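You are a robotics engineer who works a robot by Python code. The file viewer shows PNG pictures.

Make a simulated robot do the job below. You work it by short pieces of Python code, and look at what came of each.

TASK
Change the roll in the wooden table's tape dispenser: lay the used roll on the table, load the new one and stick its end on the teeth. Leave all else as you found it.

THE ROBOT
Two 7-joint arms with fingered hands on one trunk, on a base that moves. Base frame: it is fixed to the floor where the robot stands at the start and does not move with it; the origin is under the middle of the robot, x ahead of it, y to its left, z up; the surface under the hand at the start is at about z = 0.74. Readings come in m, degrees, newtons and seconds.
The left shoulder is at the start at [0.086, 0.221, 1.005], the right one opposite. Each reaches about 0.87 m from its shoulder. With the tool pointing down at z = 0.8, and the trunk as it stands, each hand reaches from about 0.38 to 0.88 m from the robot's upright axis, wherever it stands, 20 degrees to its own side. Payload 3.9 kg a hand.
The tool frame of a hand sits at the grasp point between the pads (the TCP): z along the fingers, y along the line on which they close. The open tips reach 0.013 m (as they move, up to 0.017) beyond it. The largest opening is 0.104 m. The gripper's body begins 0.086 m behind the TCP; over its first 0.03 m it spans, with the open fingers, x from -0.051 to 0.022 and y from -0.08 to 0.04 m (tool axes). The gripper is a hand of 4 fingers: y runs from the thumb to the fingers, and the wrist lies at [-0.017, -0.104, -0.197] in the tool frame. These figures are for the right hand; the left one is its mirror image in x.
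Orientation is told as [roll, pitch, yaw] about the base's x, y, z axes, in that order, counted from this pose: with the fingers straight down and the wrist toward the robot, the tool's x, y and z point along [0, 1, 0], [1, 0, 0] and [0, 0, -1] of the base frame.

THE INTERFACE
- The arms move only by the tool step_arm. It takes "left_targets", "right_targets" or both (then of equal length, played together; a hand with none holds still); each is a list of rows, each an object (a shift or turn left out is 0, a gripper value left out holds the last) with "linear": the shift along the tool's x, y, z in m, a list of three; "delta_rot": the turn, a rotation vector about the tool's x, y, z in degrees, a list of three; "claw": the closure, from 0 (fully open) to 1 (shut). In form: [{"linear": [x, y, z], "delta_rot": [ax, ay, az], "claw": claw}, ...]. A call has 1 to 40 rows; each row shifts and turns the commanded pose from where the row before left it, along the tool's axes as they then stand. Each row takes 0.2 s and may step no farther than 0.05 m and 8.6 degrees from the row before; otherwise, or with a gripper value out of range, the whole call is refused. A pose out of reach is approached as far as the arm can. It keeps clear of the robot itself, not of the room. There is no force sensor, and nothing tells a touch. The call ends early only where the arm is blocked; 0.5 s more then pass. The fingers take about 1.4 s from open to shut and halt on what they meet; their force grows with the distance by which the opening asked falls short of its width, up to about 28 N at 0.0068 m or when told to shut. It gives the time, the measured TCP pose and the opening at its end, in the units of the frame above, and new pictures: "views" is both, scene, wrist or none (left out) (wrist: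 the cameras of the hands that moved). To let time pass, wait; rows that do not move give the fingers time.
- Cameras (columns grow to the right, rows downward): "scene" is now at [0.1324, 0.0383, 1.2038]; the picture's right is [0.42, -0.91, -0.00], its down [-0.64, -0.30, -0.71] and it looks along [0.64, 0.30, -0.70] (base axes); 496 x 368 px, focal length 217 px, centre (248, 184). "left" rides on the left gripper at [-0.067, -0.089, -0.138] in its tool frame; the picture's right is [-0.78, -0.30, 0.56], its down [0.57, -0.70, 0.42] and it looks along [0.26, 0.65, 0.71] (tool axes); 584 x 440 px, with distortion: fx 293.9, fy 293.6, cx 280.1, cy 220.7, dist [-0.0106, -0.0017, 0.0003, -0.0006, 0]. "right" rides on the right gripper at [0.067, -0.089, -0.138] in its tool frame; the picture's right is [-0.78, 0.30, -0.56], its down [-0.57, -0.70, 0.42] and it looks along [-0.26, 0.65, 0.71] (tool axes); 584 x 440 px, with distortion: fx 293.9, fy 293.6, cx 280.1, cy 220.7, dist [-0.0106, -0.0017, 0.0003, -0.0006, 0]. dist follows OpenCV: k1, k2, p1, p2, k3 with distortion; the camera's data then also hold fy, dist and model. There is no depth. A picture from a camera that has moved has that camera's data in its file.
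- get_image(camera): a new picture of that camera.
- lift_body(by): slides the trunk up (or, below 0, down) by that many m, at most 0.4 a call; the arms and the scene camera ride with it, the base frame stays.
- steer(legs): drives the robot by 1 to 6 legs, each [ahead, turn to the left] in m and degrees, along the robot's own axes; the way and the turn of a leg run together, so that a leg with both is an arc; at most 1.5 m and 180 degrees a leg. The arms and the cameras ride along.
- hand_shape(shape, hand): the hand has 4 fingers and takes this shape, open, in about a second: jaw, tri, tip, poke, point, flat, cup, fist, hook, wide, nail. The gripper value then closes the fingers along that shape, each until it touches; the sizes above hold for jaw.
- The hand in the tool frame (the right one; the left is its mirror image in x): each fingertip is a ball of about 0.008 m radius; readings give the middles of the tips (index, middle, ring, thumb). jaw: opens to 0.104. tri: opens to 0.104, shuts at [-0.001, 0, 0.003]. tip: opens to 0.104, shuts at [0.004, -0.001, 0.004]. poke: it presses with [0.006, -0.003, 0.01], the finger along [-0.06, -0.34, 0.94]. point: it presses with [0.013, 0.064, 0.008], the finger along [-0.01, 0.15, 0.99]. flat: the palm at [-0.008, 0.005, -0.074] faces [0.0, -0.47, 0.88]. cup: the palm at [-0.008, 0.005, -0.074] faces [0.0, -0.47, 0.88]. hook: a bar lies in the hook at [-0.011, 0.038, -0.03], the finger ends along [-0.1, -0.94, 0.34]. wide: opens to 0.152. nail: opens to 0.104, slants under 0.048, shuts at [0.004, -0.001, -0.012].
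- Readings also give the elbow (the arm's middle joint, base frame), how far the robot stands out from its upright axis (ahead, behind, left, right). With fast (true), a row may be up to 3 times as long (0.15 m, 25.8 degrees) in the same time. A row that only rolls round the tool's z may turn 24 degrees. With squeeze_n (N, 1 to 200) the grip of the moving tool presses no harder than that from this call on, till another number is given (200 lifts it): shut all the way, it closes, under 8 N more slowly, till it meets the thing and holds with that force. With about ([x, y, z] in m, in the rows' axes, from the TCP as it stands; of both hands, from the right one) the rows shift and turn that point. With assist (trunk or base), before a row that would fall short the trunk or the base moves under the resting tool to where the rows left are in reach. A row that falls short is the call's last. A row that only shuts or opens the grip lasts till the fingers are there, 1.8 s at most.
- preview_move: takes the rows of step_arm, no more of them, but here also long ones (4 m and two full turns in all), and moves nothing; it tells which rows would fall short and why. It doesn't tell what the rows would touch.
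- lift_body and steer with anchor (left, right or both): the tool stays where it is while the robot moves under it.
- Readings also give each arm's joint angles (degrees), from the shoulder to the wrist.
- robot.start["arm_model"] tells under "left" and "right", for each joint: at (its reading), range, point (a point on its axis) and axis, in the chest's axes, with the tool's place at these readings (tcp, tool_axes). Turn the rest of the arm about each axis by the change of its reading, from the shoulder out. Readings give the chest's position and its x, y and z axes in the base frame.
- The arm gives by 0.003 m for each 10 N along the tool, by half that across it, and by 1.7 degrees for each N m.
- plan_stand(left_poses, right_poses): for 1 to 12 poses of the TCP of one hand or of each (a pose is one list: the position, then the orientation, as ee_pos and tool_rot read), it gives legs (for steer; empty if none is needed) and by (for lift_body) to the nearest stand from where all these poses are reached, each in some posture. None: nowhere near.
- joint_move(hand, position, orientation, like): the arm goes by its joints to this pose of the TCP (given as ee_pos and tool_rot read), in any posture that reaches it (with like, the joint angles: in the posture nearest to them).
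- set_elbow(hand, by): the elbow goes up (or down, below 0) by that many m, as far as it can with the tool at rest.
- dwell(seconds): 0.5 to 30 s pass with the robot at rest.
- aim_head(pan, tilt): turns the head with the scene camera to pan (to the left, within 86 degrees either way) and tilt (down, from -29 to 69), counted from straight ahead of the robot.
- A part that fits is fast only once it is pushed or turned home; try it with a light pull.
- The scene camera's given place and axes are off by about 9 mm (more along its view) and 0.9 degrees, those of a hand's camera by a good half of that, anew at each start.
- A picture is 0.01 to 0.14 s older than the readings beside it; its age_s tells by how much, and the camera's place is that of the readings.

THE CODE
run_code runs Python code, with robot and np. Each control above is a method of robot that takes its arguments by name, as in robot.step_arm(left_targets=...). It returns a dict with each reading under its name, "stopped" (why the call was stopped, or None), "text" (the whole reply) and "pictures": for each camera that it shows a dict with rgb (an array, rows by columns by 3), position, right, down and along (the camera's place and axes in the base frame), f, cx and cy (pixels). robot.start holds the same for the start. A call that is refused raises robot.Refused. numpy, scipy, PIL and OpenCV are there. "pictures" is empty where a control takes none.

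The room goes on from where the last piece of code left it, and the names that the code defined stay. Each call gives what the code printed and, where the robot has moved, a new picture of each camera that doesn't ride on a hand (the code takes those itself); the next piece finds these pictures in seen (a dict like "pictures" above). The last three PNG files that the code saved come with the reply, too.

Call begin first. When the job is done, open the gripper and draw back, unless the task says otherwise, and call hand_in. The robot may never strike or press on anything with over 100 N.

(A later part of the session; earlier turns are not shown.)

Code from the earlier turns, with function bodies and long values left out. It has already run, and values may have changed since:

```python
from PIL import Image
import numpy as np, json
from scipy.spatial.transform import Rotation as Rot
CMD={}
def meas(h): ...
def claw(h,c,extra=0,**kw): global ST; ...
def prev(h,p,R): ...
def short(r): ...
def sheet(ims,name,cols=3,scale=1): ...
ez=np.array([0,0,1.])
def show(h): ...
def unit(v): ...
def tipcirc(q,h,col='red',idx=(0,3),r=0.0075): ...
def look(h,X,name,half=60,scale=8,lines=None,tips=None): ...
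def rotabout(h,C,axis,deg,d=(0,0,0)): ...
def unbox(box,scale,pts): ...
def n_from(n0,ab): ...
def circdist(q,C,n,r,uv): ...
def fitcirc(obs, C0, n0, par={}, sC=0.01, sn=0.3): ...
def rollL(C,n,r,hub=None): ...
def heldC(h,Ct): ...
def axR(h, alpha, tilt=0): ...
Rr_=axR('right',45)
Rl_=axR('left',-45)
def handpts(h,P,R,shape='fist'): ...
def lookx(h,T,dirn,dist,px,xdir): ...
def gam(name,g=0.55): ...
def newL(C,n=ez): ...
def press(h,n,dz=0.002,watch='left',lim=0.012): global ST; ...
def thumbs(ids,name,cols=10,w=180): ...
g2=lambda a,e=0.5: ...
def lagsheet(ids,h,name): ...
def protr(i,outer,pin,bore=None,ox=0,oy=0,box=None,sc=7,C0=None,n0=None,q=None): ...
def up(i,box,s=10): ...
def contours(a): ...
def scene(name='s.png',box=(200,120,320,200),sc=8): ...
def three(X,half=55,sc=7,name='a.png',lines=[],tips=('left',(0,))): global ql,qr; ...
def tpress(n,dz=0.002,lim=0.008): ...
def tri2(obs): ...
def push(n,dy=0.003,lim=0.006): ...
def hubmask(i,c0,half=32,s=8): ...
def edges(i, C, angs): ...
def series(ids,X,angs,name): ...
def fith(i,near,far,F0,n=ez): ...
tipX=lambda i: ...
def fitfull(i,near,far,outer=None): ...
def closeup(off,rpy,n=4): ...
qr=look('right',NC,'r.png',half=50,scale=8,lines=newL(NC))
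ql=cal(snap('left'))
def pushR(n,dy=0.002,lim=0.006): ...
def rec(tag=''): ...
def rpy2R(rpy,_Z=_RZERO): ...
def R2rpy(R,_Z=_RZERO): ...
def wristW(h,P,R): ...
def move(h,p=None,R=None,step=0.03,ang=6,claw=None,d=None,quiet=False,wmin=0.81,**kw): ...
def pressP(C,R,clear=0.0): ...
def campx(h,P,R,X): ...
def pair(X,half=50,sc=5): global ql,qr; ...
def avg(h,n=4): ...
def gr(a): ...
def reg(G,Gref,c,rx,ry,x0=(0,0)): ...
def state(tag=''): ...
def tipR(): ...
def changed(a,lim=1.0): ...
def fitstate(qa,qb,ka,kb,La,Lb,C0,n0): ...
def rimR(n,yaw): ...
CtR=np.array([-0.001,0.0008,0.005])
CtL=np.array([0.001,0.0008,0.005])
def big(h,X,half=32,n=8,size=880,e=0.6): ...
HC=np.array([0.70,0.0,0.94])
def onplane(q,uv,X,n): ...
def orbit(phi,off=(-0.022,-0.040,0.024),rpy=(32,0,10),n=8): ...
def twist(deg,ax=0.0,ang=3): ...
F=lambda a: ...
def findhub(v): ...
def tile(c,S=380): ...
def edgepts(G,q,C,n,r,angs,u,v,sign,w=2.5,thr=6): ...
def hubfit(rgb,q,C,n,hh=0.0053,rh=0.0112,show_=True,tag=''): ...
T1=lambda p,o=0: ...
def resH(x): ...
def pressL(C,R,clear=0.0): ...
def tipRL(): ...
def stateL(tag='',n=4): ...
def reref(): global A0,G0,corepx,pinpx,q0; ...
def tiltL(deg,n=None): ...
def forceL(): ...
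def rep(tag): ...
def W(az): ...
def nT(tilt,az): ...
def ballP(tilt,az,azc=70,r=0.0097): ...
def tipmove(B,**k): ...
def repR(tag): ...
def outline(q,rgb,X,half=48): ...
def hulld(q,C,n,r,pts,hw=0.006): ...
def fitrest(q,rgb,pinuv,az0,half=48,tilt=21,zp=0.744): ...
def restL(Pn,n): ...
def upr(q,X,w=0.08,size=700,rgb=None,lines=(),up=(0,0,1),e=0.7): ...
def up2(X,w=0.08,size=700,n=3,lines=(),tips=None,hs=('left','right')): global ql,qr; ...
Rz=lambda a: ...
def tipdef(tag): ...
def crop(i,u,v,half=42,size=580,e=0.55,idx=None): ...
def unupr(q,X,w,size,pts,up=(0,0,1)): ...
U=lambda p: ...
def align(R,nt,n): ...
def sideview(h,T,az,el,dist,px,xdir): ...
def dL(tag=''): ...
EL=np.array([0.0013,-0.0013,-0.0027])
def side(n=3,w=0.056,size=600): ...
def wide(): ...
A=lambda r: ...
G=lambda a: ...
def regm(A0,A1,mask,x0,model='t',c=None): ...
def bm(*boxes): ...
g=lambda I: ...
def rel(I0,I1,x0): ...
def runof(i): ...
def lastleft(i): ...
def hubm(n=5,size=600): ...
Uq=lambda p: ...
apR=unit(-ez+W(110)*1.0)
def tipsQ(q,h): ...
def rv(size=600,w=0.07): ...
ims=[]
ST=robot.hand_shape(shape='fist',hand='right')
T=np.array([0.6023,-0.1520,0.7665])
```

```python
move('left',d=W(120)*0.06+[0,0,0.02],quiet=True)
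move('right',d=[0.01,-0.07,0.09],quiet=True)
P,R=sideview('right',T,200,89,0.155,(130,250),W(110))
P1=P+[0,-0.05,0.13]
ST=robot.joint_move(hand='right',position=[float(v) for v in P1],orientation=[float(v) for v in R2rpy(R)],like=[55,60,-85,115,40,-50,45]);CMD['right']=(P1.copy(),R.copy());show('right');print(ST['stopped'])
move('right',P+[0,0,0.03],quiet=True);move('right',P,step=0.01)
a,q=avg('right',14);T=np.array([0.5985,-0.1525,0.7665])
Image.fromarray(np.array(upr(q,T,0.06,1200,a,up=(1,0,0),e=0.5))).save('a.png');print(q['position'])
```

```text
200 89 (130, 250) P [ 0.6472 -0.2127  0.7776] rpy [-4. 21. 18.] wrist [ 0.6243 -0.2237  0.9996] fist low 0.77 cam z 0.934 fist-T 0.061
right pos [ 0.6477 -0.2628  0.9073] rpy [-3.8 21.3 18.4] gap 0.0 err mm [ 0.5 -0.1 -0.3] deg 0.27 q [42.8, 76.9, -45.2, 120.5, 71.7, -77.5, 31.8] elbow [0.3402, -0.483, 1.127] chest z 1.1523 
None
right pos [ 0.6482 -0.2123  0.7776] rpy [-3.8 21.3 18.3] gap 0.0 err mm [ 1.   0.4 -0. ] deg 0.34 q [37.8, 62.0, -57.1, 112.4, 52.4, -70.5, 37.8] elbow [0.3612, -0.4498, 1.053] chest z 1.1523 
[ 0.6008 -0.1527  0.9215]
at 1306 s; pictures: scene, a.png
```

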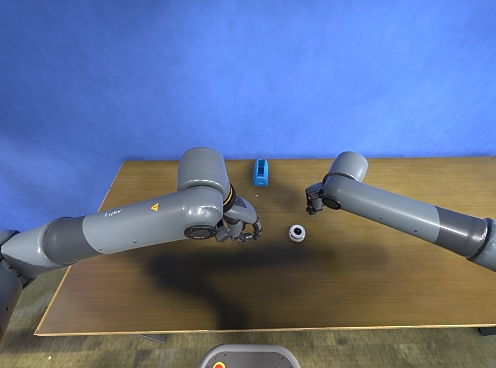

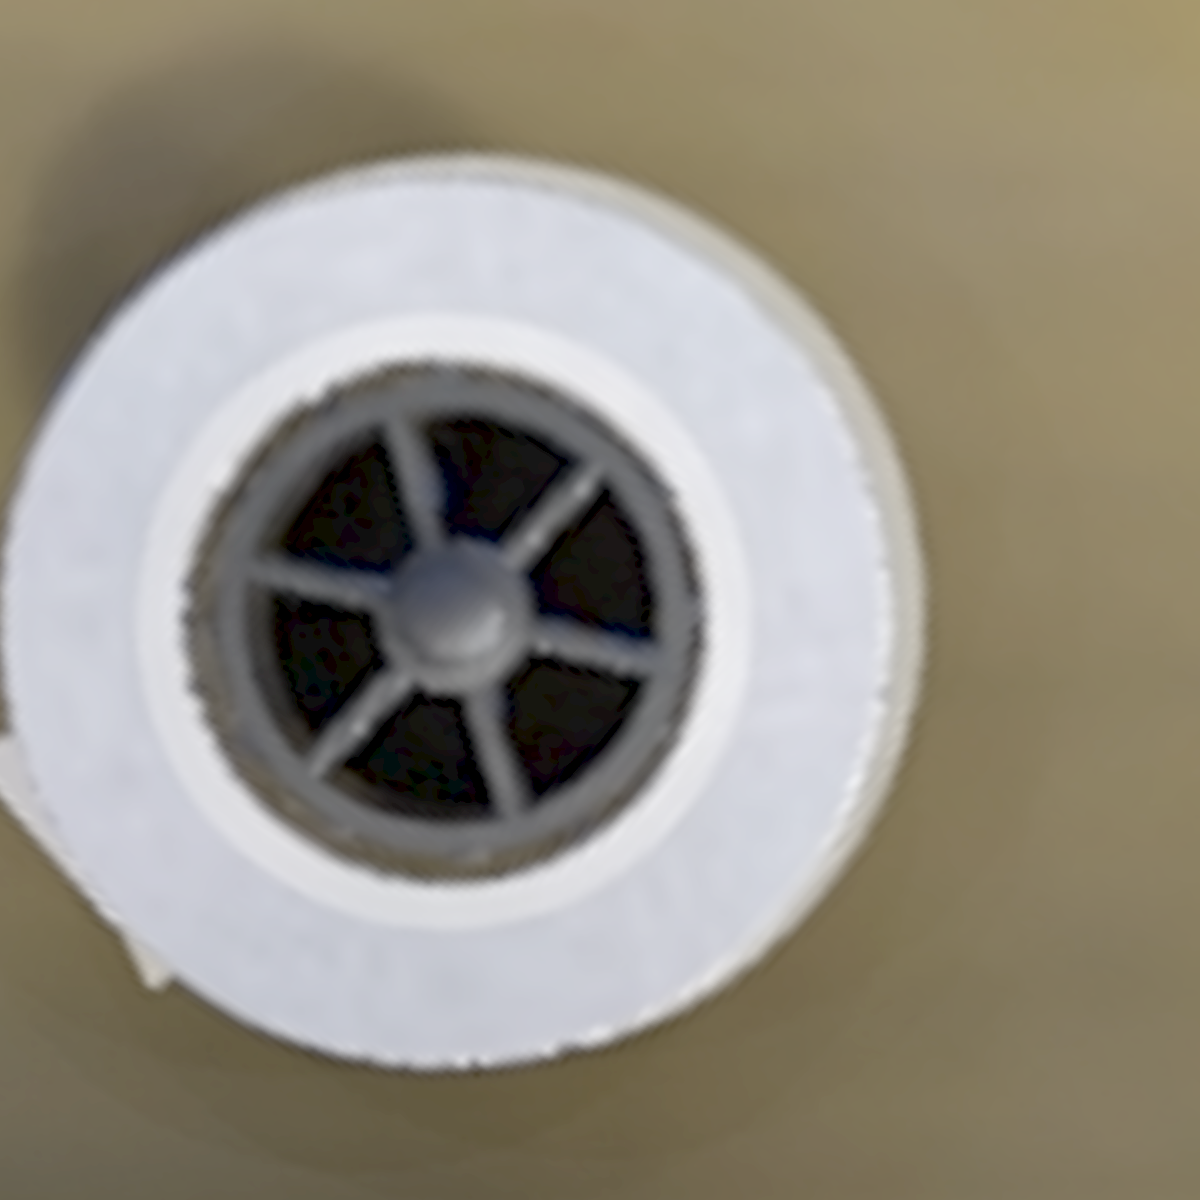

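```python
SC=np.array([0.5974,-0.1449,0.7605])
move('right',d=[0,-0.06,0.04],quiet=True)
move('right',SC+[0.005,-0.125,0.07],[62,-15,-10],step=0.02,ang=6)
ST=robot.hand_shape(shape='tri',hand='left');claw('left',0.42,2,squeeze_n=8)
Rg=rpy2R([0,0,-80]);Pg=SC+[0,0,0.001]-Rg@CtL
prev('left',Pg,Rg)
move('left',Pg+[0,0,0.06]-EL,Rg,step=0.02,ang=5)
move('left',Pg+[0,0,0.022]-EL,step=0.012)
sheet(up2(SC,0.11,900,n=3,lines=rollL(SC,ez,0.0223),tips=('left',(0,1,3))),'a.png',2)
```

```text
right pos [ 0.6022 -0.2705  0.8304] rpy [ 61.8 -15.2 -10.4] gap 0.0 err mm [-0.2 -0.6 -0.1] deg 0.53 q [-24.9, 54.7, 2.5, 115.5, 127.1, -24.1, -18.9] elbow [0.1193, -0.4617, 0.9922] chest z 1.151 
left gap 0.0605 tips [[-0.0096, 0.0382, 0.0042], [0.011, 0.0372, 0.0041], [0.0305, -0.0069, -0.0531], [0.0002, -0.0385, 0.0027]] None
every row is in reach
left fingertips at the last pose, as now bent (base frame): [[0.595, -0.185, 0.759], [0.615, -0.181, 0.759], [0.627, -0.134, 0.817], [0.591, -0.108, 0.76]]
left pos [ 0.5979 -0.1446  0.8254] rpy [ -0.7   0.3 -80.2] gap 0.0608 err mm [ 2.9 -1.6 -3.8] deg 0.79 q [48.6, 22.3, -60.9, 102.4, 56.2, -63.1, -2.7] elbow [0.4429, 0.2745, 0.983] chest z 1.151 
left pos [ 0.5971 -0.1441  0.7872] rpy [ -0.7   0.2 -80.1] gap 0.0608 err mm [ 2.1 -1.1 -4. ] deg 0.73 q [46.1, 21.4, -63.3, 99.0, 54.1, -59.2, -4.7] elbow [0.4331, 0.2717, 0.969] chest z 1.151
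at 1317 s; pictures: scene, a.png
```

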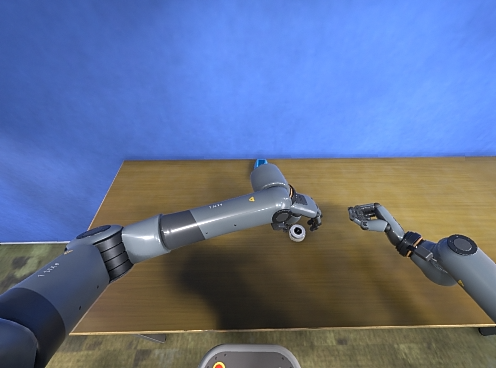

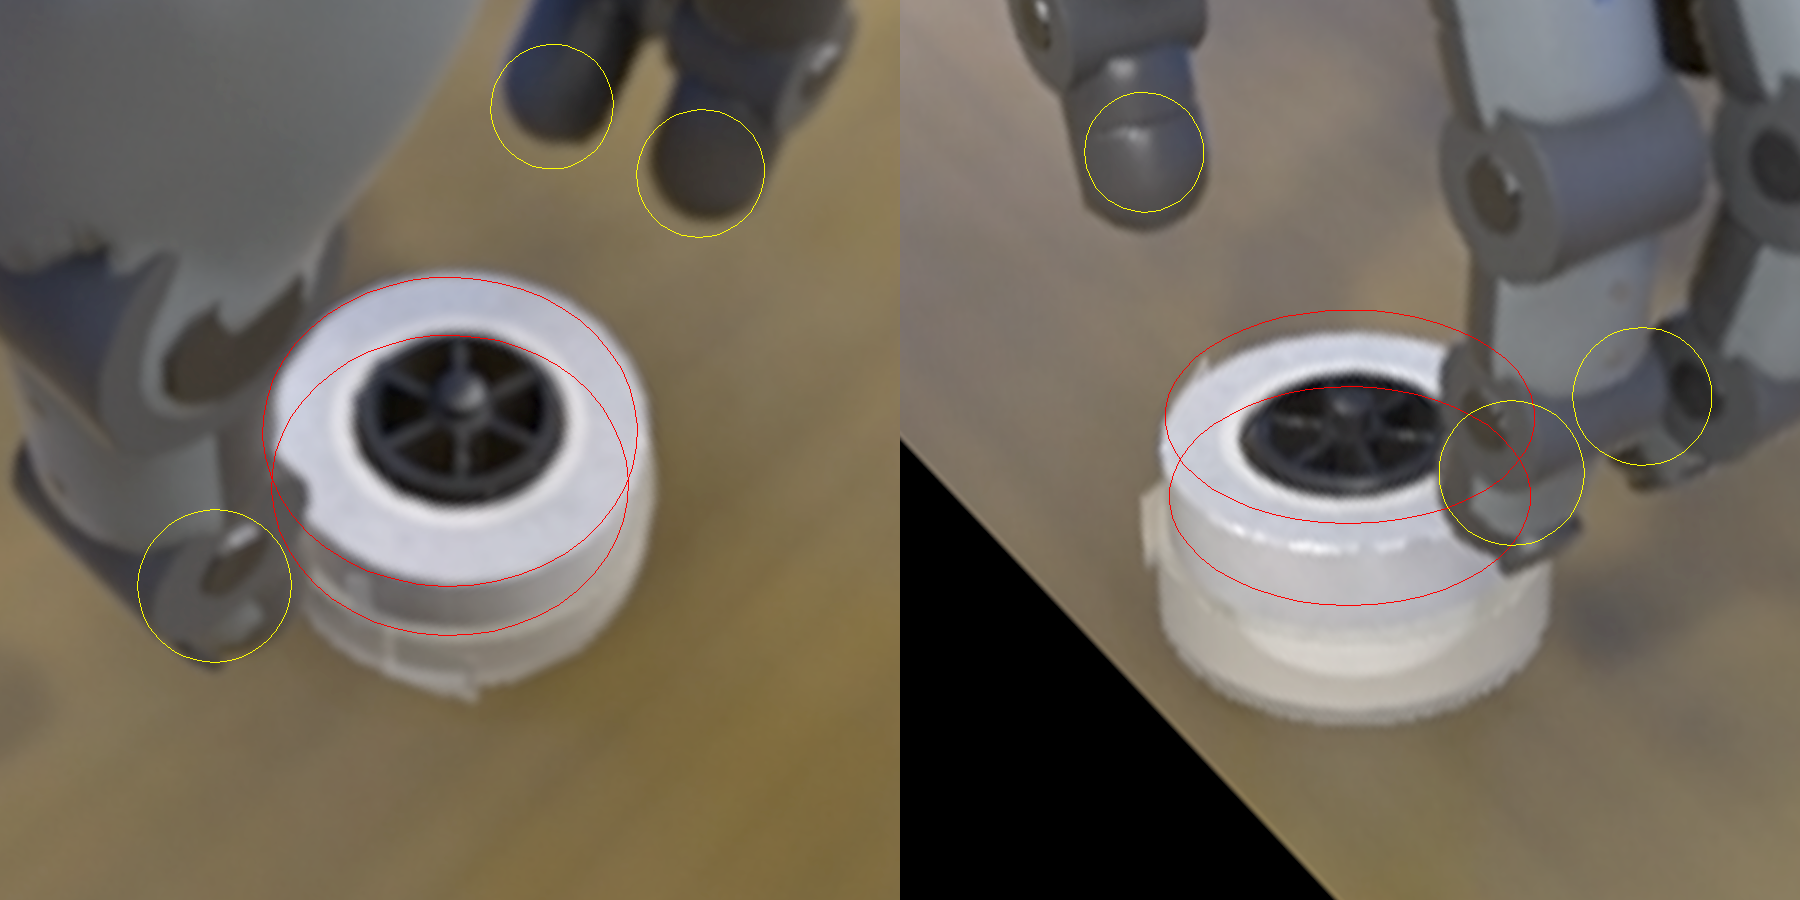

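```python
EL=np.array([0.0025,-0.0013,-0.0039])
move('left',Pg-EL+[-0.0007,-0.0009,0],step=0.008)
claw('left',0.53,1)
ims=up2(SC,0.10,600,n=2,hs=('right',))
claw('left',1.0,2,squeeze_n=8)
ims+=up2(SC,0.10,600,n=2,hs=('right',))
move('left',d=[0,0,0.02],step=0.005)
ims+=up2(SC+[0,0,0.01],0.10,600,n=2,hs=('right',))
sheet(ims,'a.png',3)
```

```text
left pos [ 0.5957 -0.1459  0.7676] rpy [ -0.7   0.2 -80.1] gap 0.0608 err mm [ 2.6 -2.  -2.8] deg 0.73 q [44.9, 20.6, -64.6, 96.9, 53.1, -57.1, -5.8] elbow [0.4252, 0.2671, 0.9649] chest z 1.151 
left gap 0.0482 tips [[-0.0102, 0.0318, 0.0039], [0.0113, 0.0319, 0.0047], [0.0304, -0.0059, -0.0543], [-0.0002, -0.033, 0.0034]] None
left gap 0.0387 tips [[-0.0092, 0.0264, 0.0036], [0.0112, 0.0263, 0.0038], [0.0302, -0.0082, -0.0583], [-0.0004, -0.0288, 0.0025]] None
left pos [ 0.5956 -0.1448  0.7865] rpy [ -0.6   0.2 -80.1] gap 0.0371 err mm [ 2.5 -0.9 -3.9] deg 0.64 q [45.9, 21.4, -63.4, 99.2, 53.8, -59.3, -4.6] elbow [0.433, 0.2704, 0.9713] chest z 1.151
at 1321 s; pictures: scene, a.png
```

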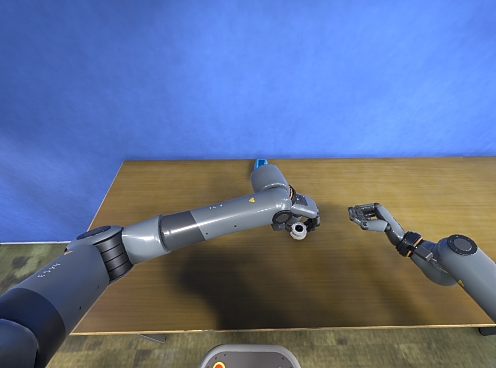

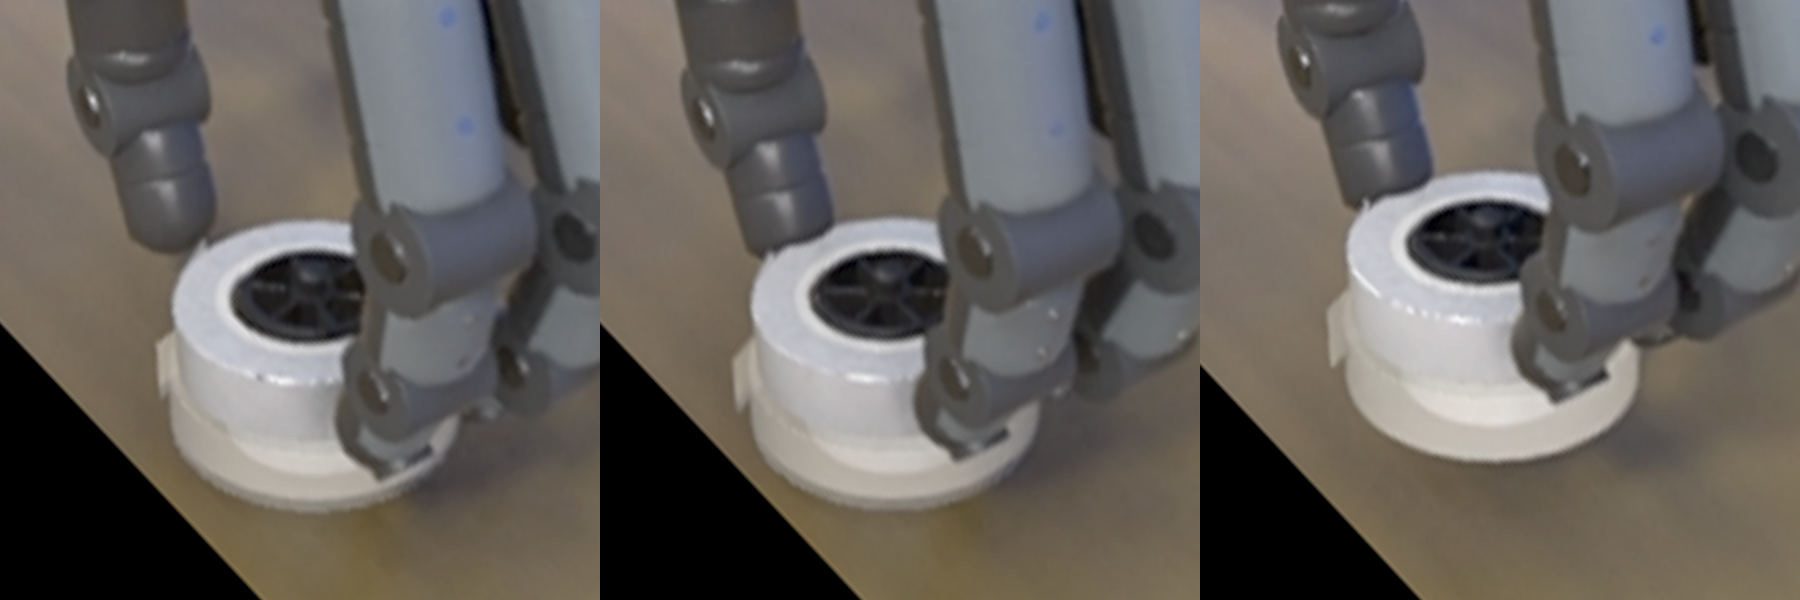

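```python
print(HC,R2rpy(Rl_),R2rpy(Rr_))
move('left',[0.62,-0.08,0.85],[0,0,-50],step=0.02,ang=4,quiet=True)
move('left',[0.68,0.0,0.92],[-35,-10,-15],step=0.02,ang=4,quiet=True)
move('left',HC-Rl_@CtL-EL,Rl_,step=0.02,ang=4)
move('right',d=[0.03,0,0.07],quiet=True)
ST=robot.hand_shape(shape='tri',hand='right');claw('right',0.36,2,squeeze_n=8)
NCh=HC+[0,-0.0127,0]
move('right',NCh+[0,-0.09,0]-Rr_@CtR,Rr_,step=0.02,ang=5)
move('right',NCh+[0,-0.04,0]-Rr_@CtR,step=0.015)
sheet(up2(NCh,0.11,900,n=3,lines=rollL(HC,[0,1,0],0.0223)+newL(NCh,np.array([0,-1.,0]))),'a.png',2)
```

```text
[0.7  0.   0.94] [-90. -45.   0.] [90. 45.  0.]
left pos [0.6996 0.0034 0.9408] rpy [-89.7 -44.8  -0.3] gap 0.0379 err mm [ 3.4 -2.9 -3.2] deg 0.3 q [11.9, 10.5, -4.7, 89.8, 125.3, -52.8, -44.7] elbow [0.2932, 0.2689, 0.8772] chest z 1.1511 
right gap 0.0681 tips [[0.011, 0.0408, 0.0038], [-0.0112, 0.0422, 0.0045], [-0.0299, -0.007, -0.0532], [0.0, -0.042, 0.0032]] None
right pos [ 0.7013 -0.108   0.9402] rpy [89.8 45.1 -0.2] gap 0.0679 err mm [ 1.2 -0.3 -1.1] deg 0.18 q [49.5, 79.0, -63.3, 112.7, 134.8, -18.9, 69.5] elbow [0.3469, -0.4813, 1.1392] chest z 1.1526 
right pos [ 0.702  -0.0569  0.9396] rpy [89.8 45.1 -0.2] gap 0.0679 err mm [ 1.9  0.8 -1.7] deg 0.18 q [62.7, 75.2, -78.7, 115.8, 125.1, -8.9, 82.6] elbow [0.3763, -0.4603, 1.1583] chest z 1.1526 
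Traceback (most recent call last):
  File "code317", line 10, in <module>
    sheet(up2(NCh,0.11,900,n=3,lines=rollL(HC,[0,1,0],0.0223)+newL(NCh,np.array([0,-1.,0]))),'a.png',2)
                                     ~~~~~^^^^^^^^^^^^^^^^^^^
  File "code37", line 9, in rollL
    L=[(circle(C+n*o,n,r),'red') for o in(0.006,-0.006)]
                 ~^~
TypeError: can't multiply sequence by non-int of type 'float'
at 1339 s; pictures: scene
```

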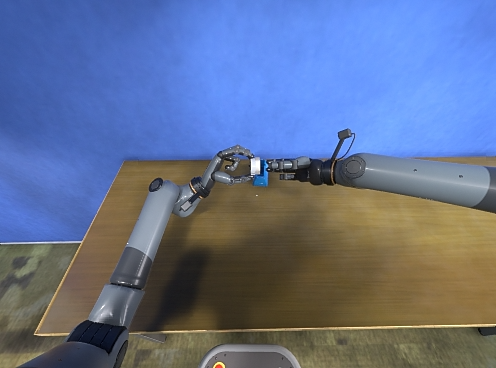

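```python
eY=np.array([0,1.,0])
sheet(up2(NCh,0.10,900,n=4,lines=rollL(HC,eY,0.0223)+newL(NCh,-eY)),'a.png',2)
```

```text
at 1339 s; pictures: a.png
```

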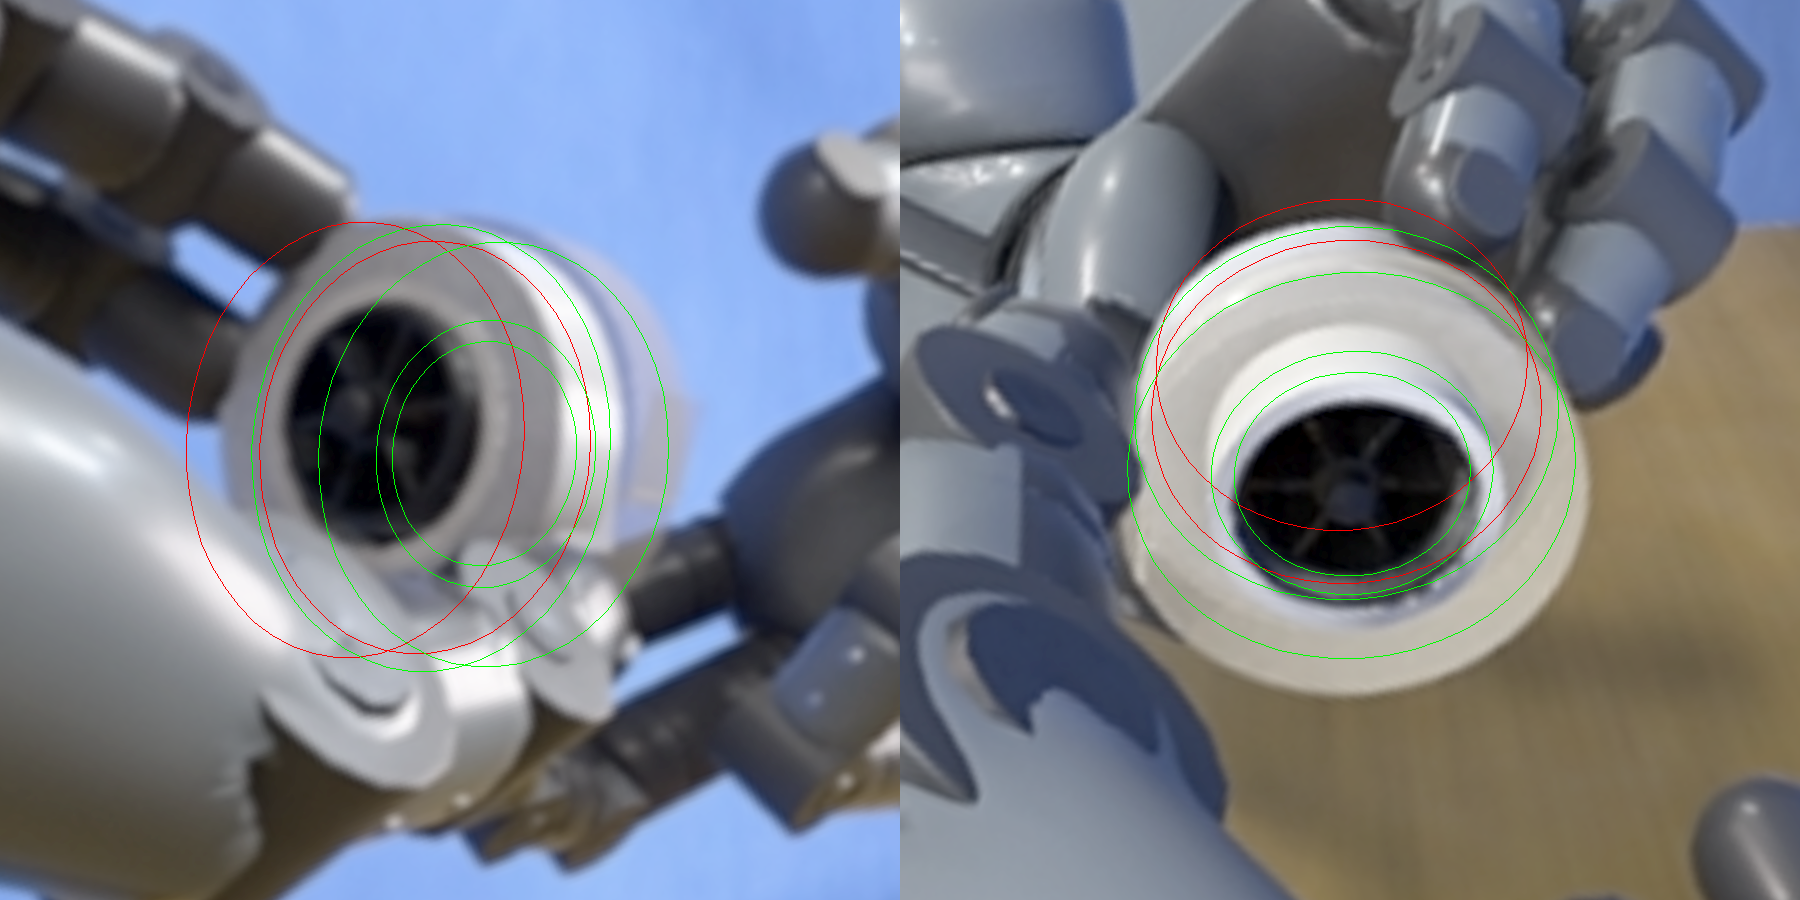

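```python
Ur=lambda p:unupr(qr,NCh,0.10,900,np.array(p,float)-[900,0]);Ul=lambda p:unupr(ql,NCh,0.10,900,p)
oR=[(qr,Ur([[1135,575],[1190,645],[1270,685],[1350,696],[1450,680],[1530,630],[1577,560],[1589,490]]),0.006,0.0242),
 (qr,Ur([[1215,510],[1250,420],[1350,378],[1440,395],[1503,490],[1480,580],[1400,622],[1300,622],[1235,575]]),0.006,0.01525),
 (qr,Ur([[1232,505],[1270,430],[1360,400],[1440,420],[1482,495],[1450,575],[1350,610],[1265,580]]),0.006,0.0128),
 (qr,Ur([[1180,295],[1260,238],[1350,220]]),-0.0187,0.0223)]
oL=[(ql,Ul([[222,440],[562,420],[530,300]]),-0.0187,0.0223),(ql,Ul([[285,430],[310,340],[385,303],[455,340],[480,420],[455,500],[380,545],[310,510]]),-0.0187,0.0128)]
C1,n1,_=fitcirc(oR,NCh,-eY,sC=0.005,sn=0.1);C2,n2,_=fitcirc(oR+oL,NCh,-eY,sC=0.005,sn=0.1)
print(ql['R'].T@(C2-n2*0.0127-ql['P']),qr['P']-CMD['right'][0])
```

```text
C [ 0.7    -0.022   0.9416] n [ 0.0112 -0.9998  0.0135] {} rms px 0.39 sd mm [0.1 0.6 0.4] deg [0.9 0.7]
C [ 0.7003 -0.0209  0.9411] n [-0.0253 -0.9996 -0.0083] {} rms px 0.95 sd mm [0.1 0.4 0.2] deg [0.6 0.6]
[0.0007 0.0014 0.0109] [ 0.0013  0.0004 -0.0009]
at 1339 s; pictures: none, as the robot has not moved
```

```python
NCh=np.array([0.7001,-0.0215,0.9414]);erR=np.array([0.0013,0.0004,-0.0009])
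Ct4=np.array([-0.001,0.0008,0.0042])
move('right',NCh-Rr_@Ct4-erR,step=0.01)
claw('right',0.48,1)
ims=up2(NCh,0.11,600,n=1)
claw('right',1.0,2,squeeze_n=8)
ims+=up2(NCh,0.11,600,n=2)
sheet(ims,'a.png',2)
```

```text
right pos [ 0.6989 -0.0264  0.9423] rpy [89.8 44.9 -0.2] gap 0.0679 err mm [-0.  -0.3 -1.3] deg 0.18 q [76.4, 71.6, -93.8, 116.8, 123.8, -0.6, 88.8] elbow [0.4026, -0.44, 1.1868] chest z 1.1526 
right gap 0.0546 tips [[0.01, 0.0353, 0.0037], [-0.0107, 0.0347, 0.0039], [-0.03, -0.0073, -0.053], [-0.0001, -0.036, 0.0029]] None
right gap 0.042 tips [[0.0088, 0.0285, 0.0041], [-0.0107, 0.0283, 0.0039], [-0.0303, -0.0071, -0.0618], [0.0008, -0.0305, 0.0036]] None
at 1344 s; pictures: scene, a.png
```

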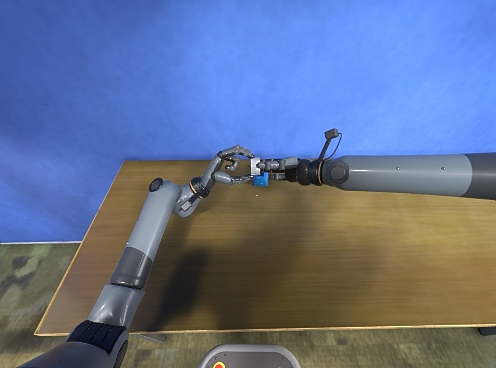

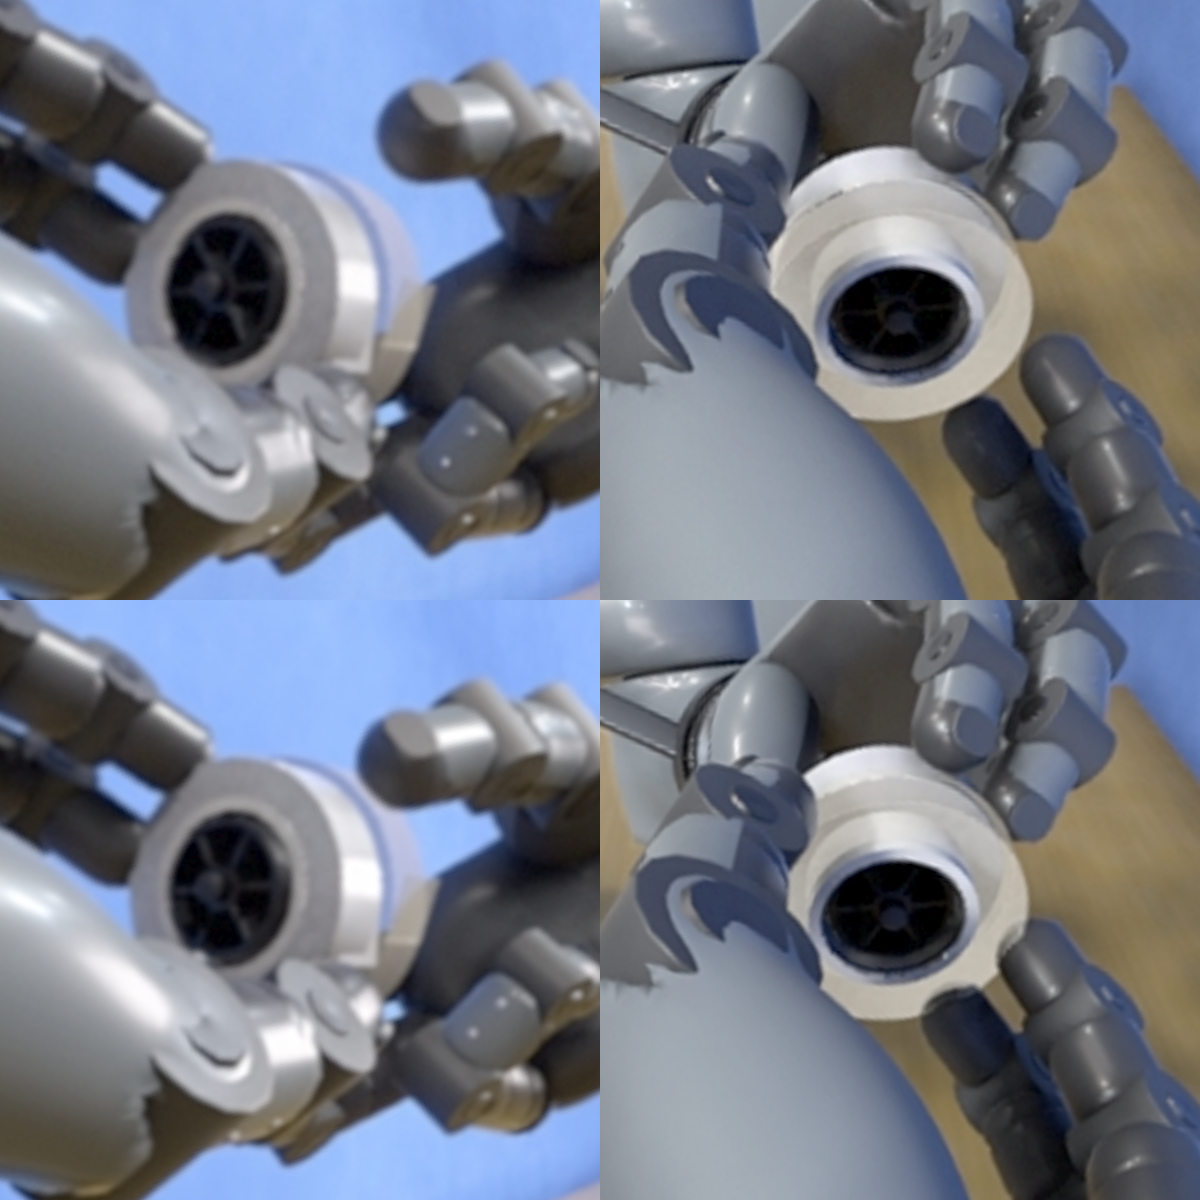

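```python
claw('left',0.52,1)
move('left',d=[0,-0.0042,0],step=0.003,quiet=True)
claw('left',1.0,2,squeeze_n=12)
ims=up2(NCh+[0,0.006,0],0.09,800,n=4);QL0,QR0=ql,qr
sheet(ims,'a.png',2)
# direction of rib #1 and of the tab in the base frame
Rpick=rpy2R([-0.6,0.2,-80.1]);D1=CMD['left'][1]@Rpick.T@W(-55);print(D1)
```

```text
left gap 0.0495 tips [[-0.0098, 0.0316, 0.004], [0.0111, 0.0335, 0.0037], [0.0302, -0.007, -0.055], [-0.0001, -0.0342, 0.0031]] None
left gap 0.038 tips [[-0.0092, 0.027, 0.0038], [0.0109, 0.0245, 0.0045], [0.0304, -0.0066, -0.0593], [0.0009, -0.0287, 0.0033]] None
[0.9402 0.0076 0.3404]
at 1347 s; pictures: scene, a.png
```

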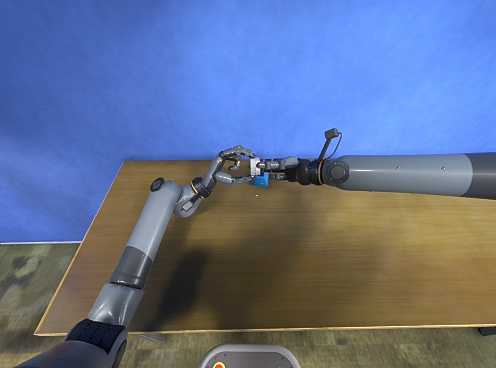

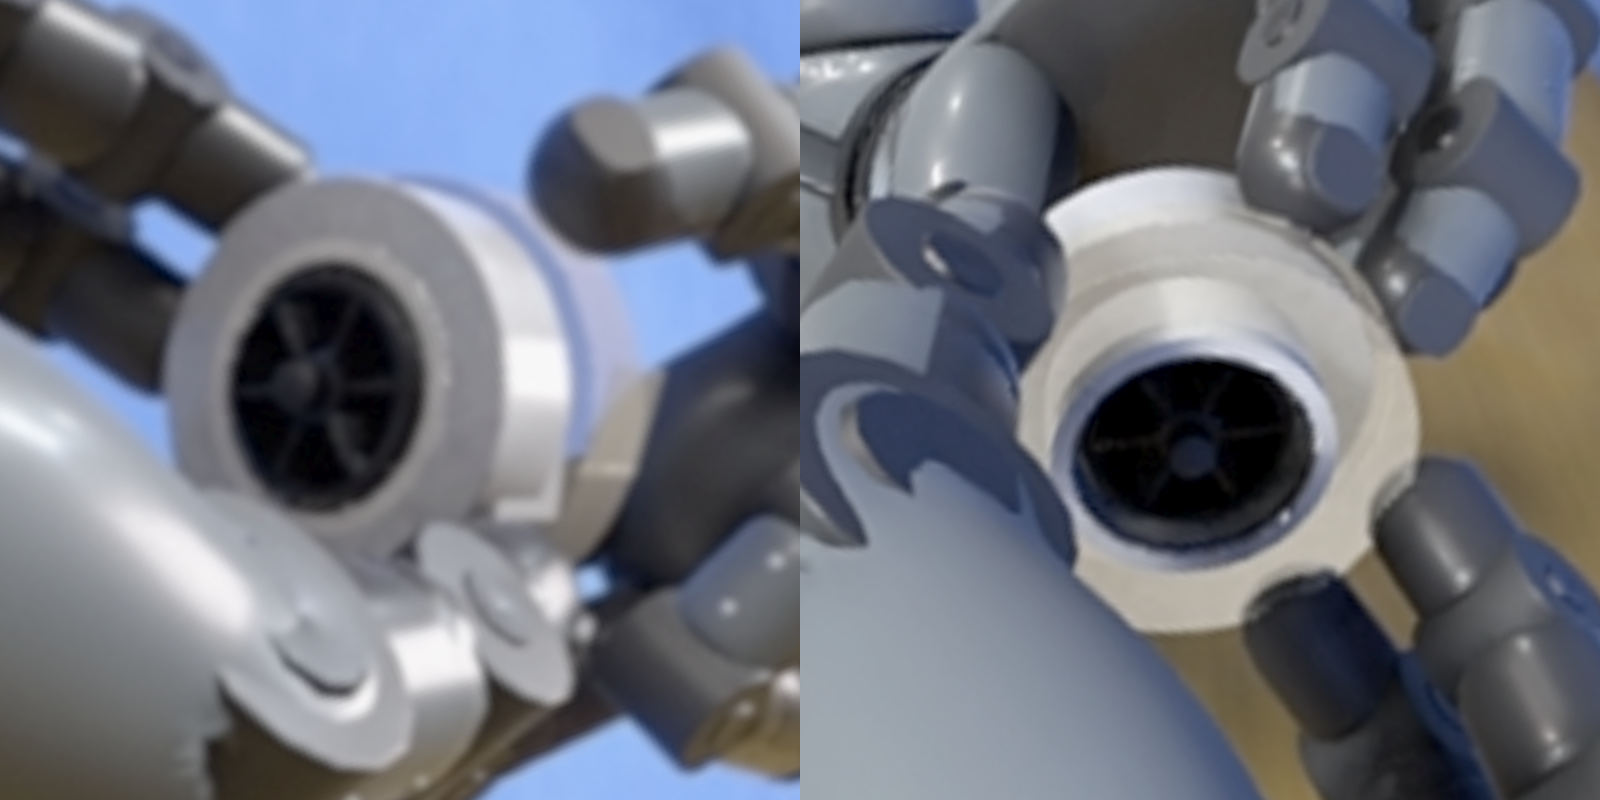

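```python
om=unit(np.cross(D1,eY))
def hinge(h,H,ax,deg,d=(0,0,0),ang=3):
    P,R=CMD[h];Q=Rot.from_rotvec(ax*np.radians(deg)).as_matrix()
    move(h,H+Q@(P-H)+np.array(d),Q@R,step=0.003,ang=ang,quiet=True)
XI=NCh+[0,0.006,0]
def fixv(size=700,w=0.075,n=3):
    al,_=avg('left',n);ar,_=avg('right',n);print('gaps',ST['left_finger_gap'],ST['right_finger_gap'])
    return [upr(QL0,XI,w,size,al,e=0.55),upr(QR0,XI,w,size,ar,e=0.55)]
ims=fixv()
Hh=np.array([0.70,-0.015,0.9414])-D1*0.03
hinge('left',Hh,om,7);ims+=fixv()
sheet(ims,'a.png',2)
```

```text
gaps 0.038 0.0416
gaps 0.0371 0.0413
at 1348 s; pictures: scene, a.png
```

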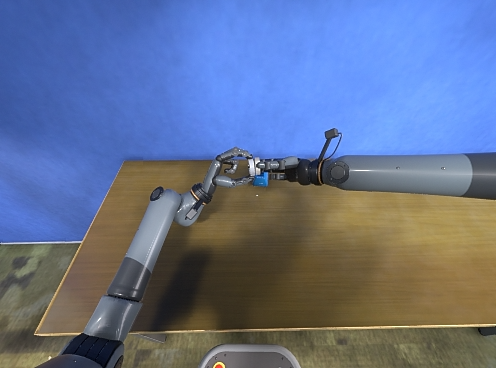

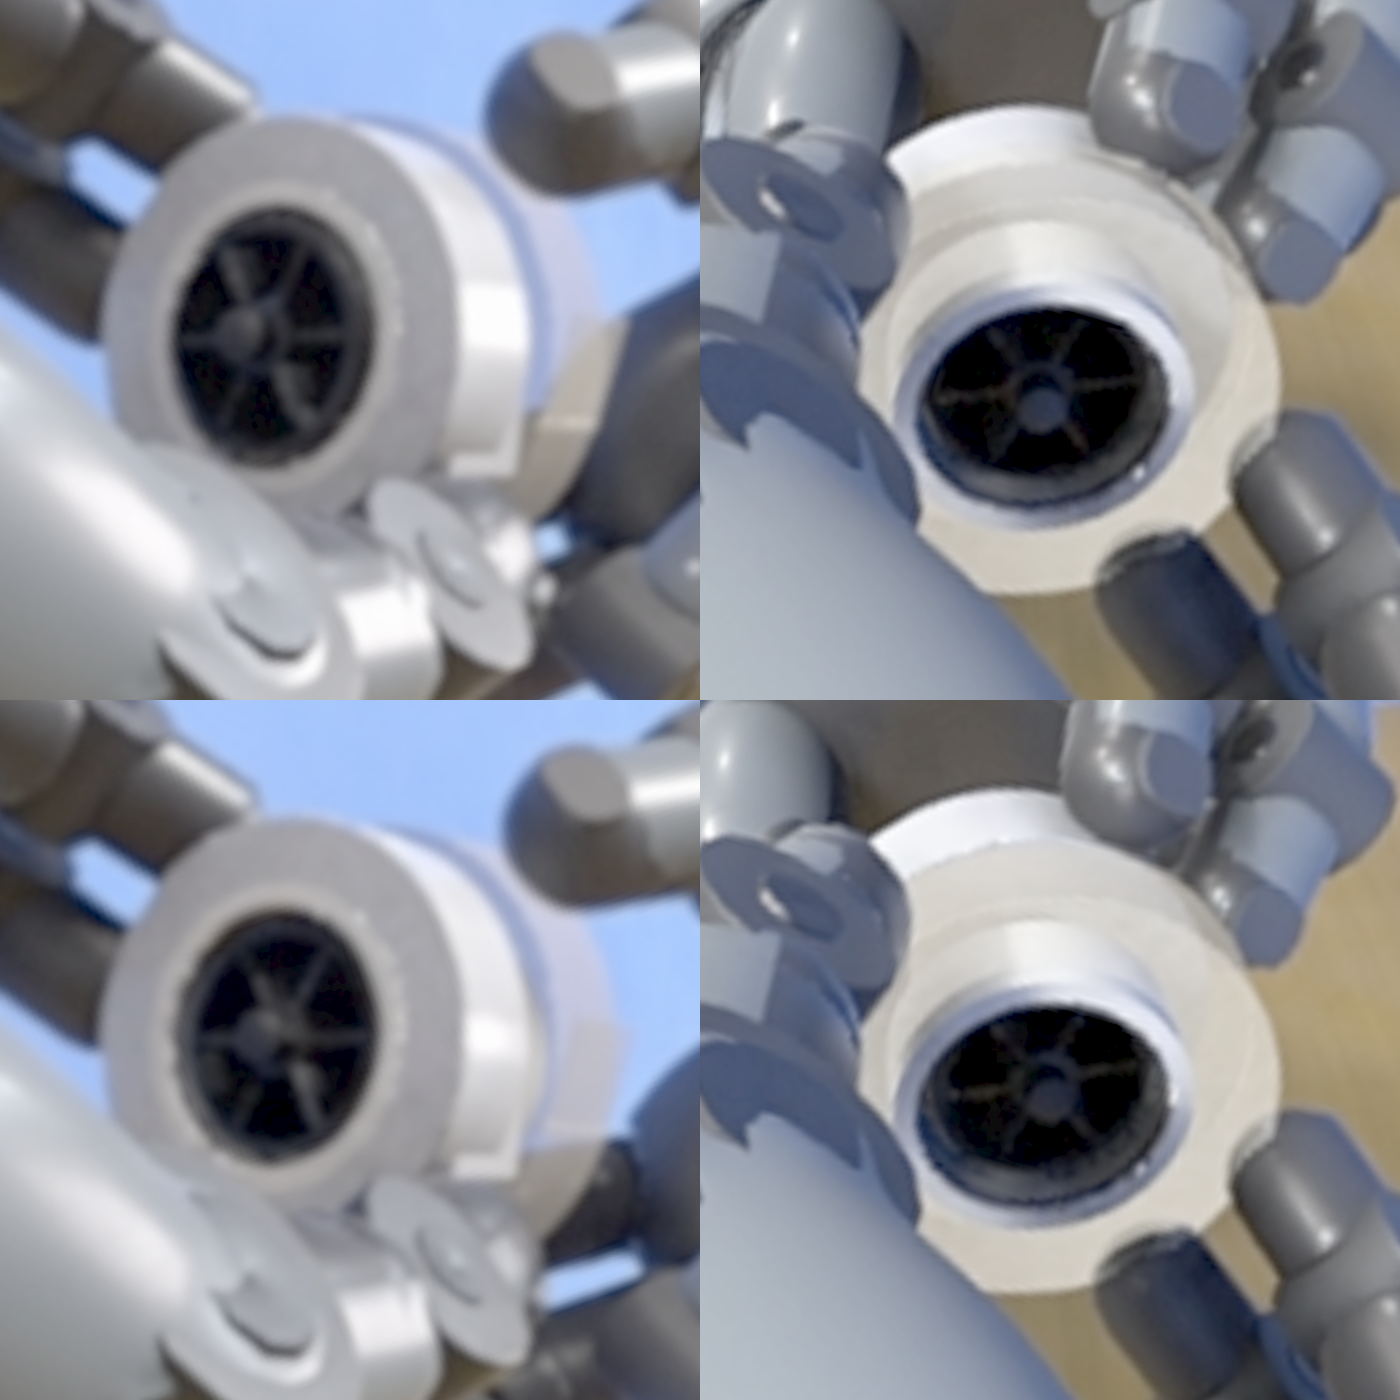

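```python
P0L=Hh+Rot.from_rotvec(-om*np.radians(7)).as_matrix()@(CMD['left'][0]-Hh);R0L=Rot.from_rotvec(-om*np.radians(7)).as_matrix()@CMD['left'][1]
IC=np.array([0.70,-0.013,0.9414])
hinge('left',IC+D1*0.012,om,-7)
print(CMD['left'][0]-P0L)
move('left',P0L+[0,-0.001,0],R0L,step=0.002,quiet=True)
ims=ims[:2]+fixv()
sheet(ims,'a.png',2)
```

```text
[0.     0.0051 0.    ]
gaps 0.0374 0.0414
at 1351 s; pictures: scene, a.png
```

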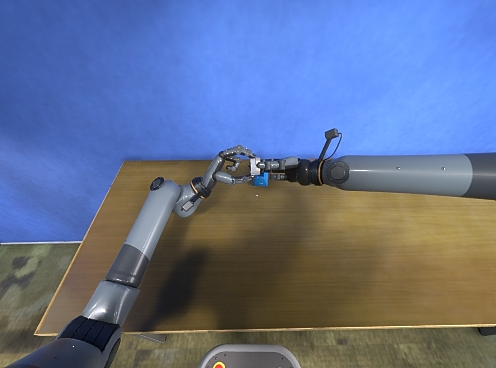

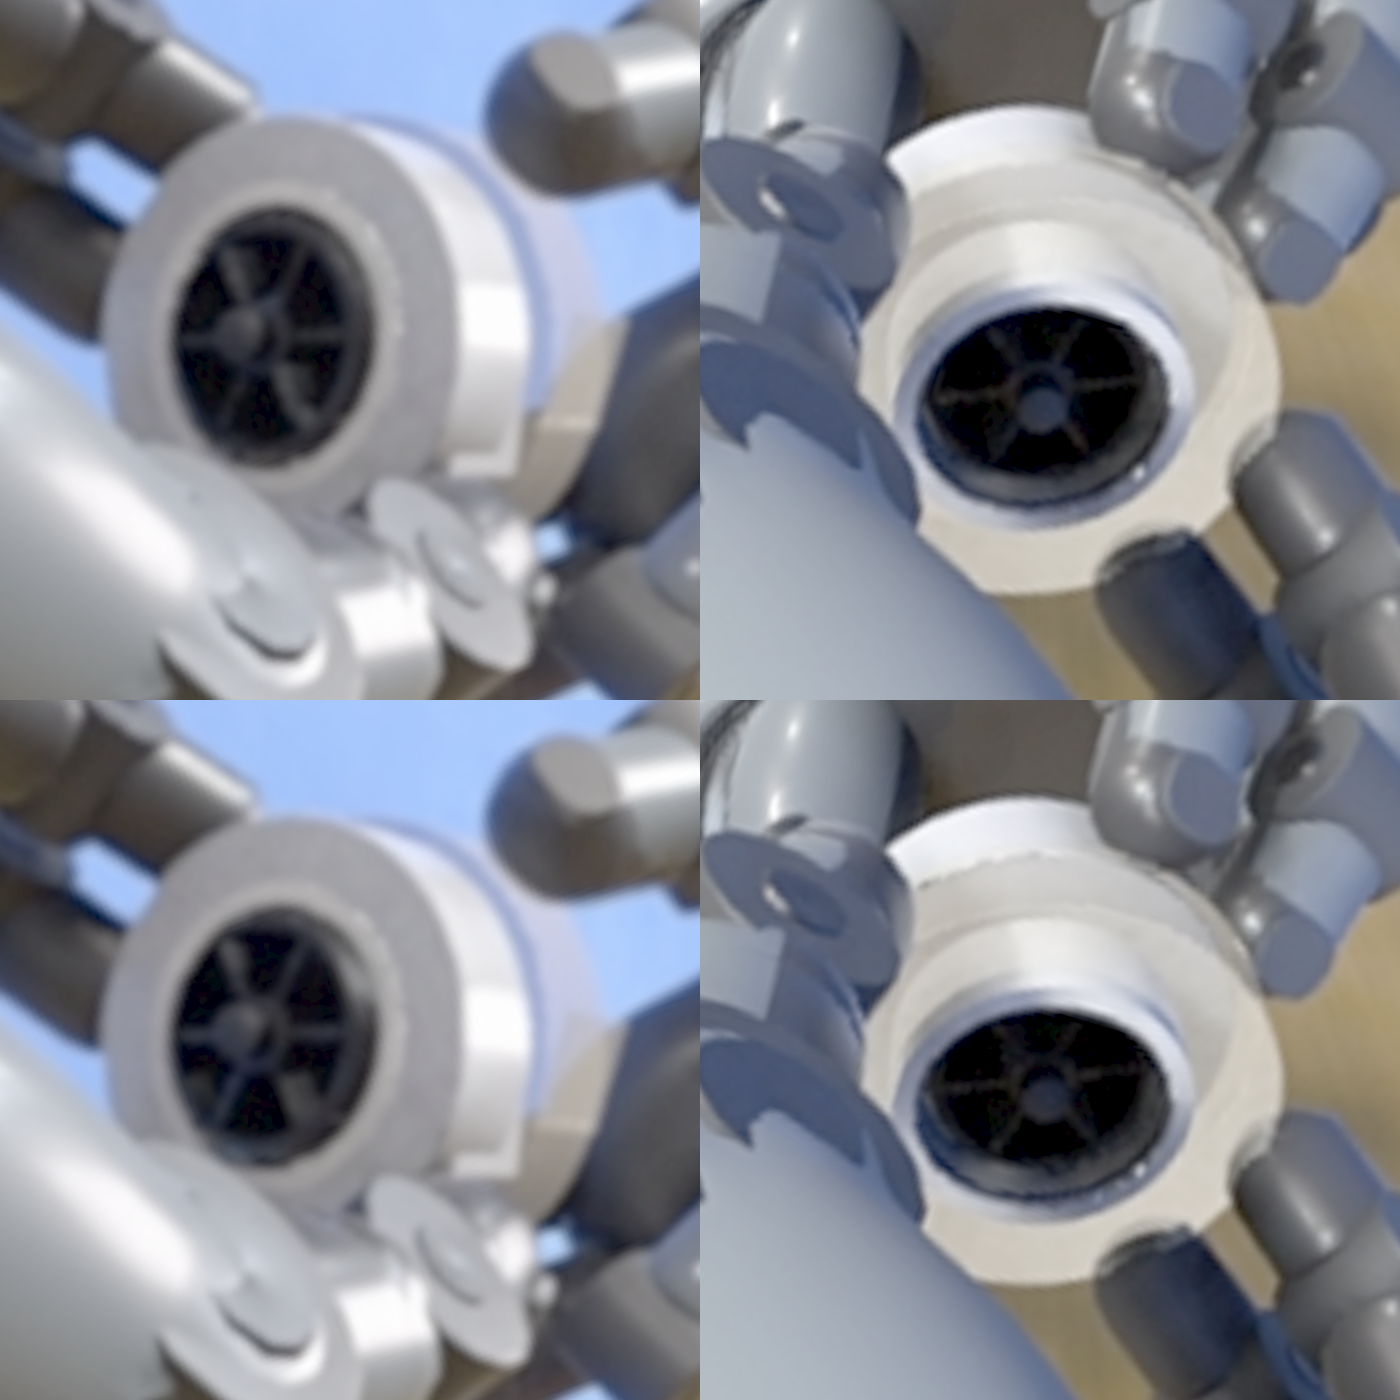

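```python
def play(h,poses,**kw):
    global ST
    rows=[];P,R=CMD[h]
    for P1,R1 in poses:
        rows.append({'linear':[float(v) for v in R.T@(P1-P)],'delta_rot':[float(v) for v in np.degrees(Rot.from_matrix(R.T@R1).as_rotvec())]});P,R=P1,R1
    ST=robot.step_arm(**{h+'_targets':rows},**kw)
    if ST['stopped'] or short(ST): print('STOPPED',ST['stopped'],short(ST));CMD[h]=meas(h);raise RuntimeError('cut short')
    CMD[h]=(P,R)
def tiltpose(deg,s,H=IC):
    Q=Rot.from_rotvec(om*np.radians(deg)).as_matrix();return H+Q@(P0L-H)+eY*s,Q@R0L
play('left',[tiltpose(3.5,0.001),tiltpose(7,0.002),tiltpose(4.5,0.0028),tiltpose(2,0.0033),tiltpose(4.5,0.004),tiltpose(7,0.005),tiltpose(4.5,0.006)])
ims=ims[2:]+fixv()
sheet(ims,'a.png',2)
```

```text
gaps 0.0378 0.041
at 1353 s; pictures: scene, a.png
```

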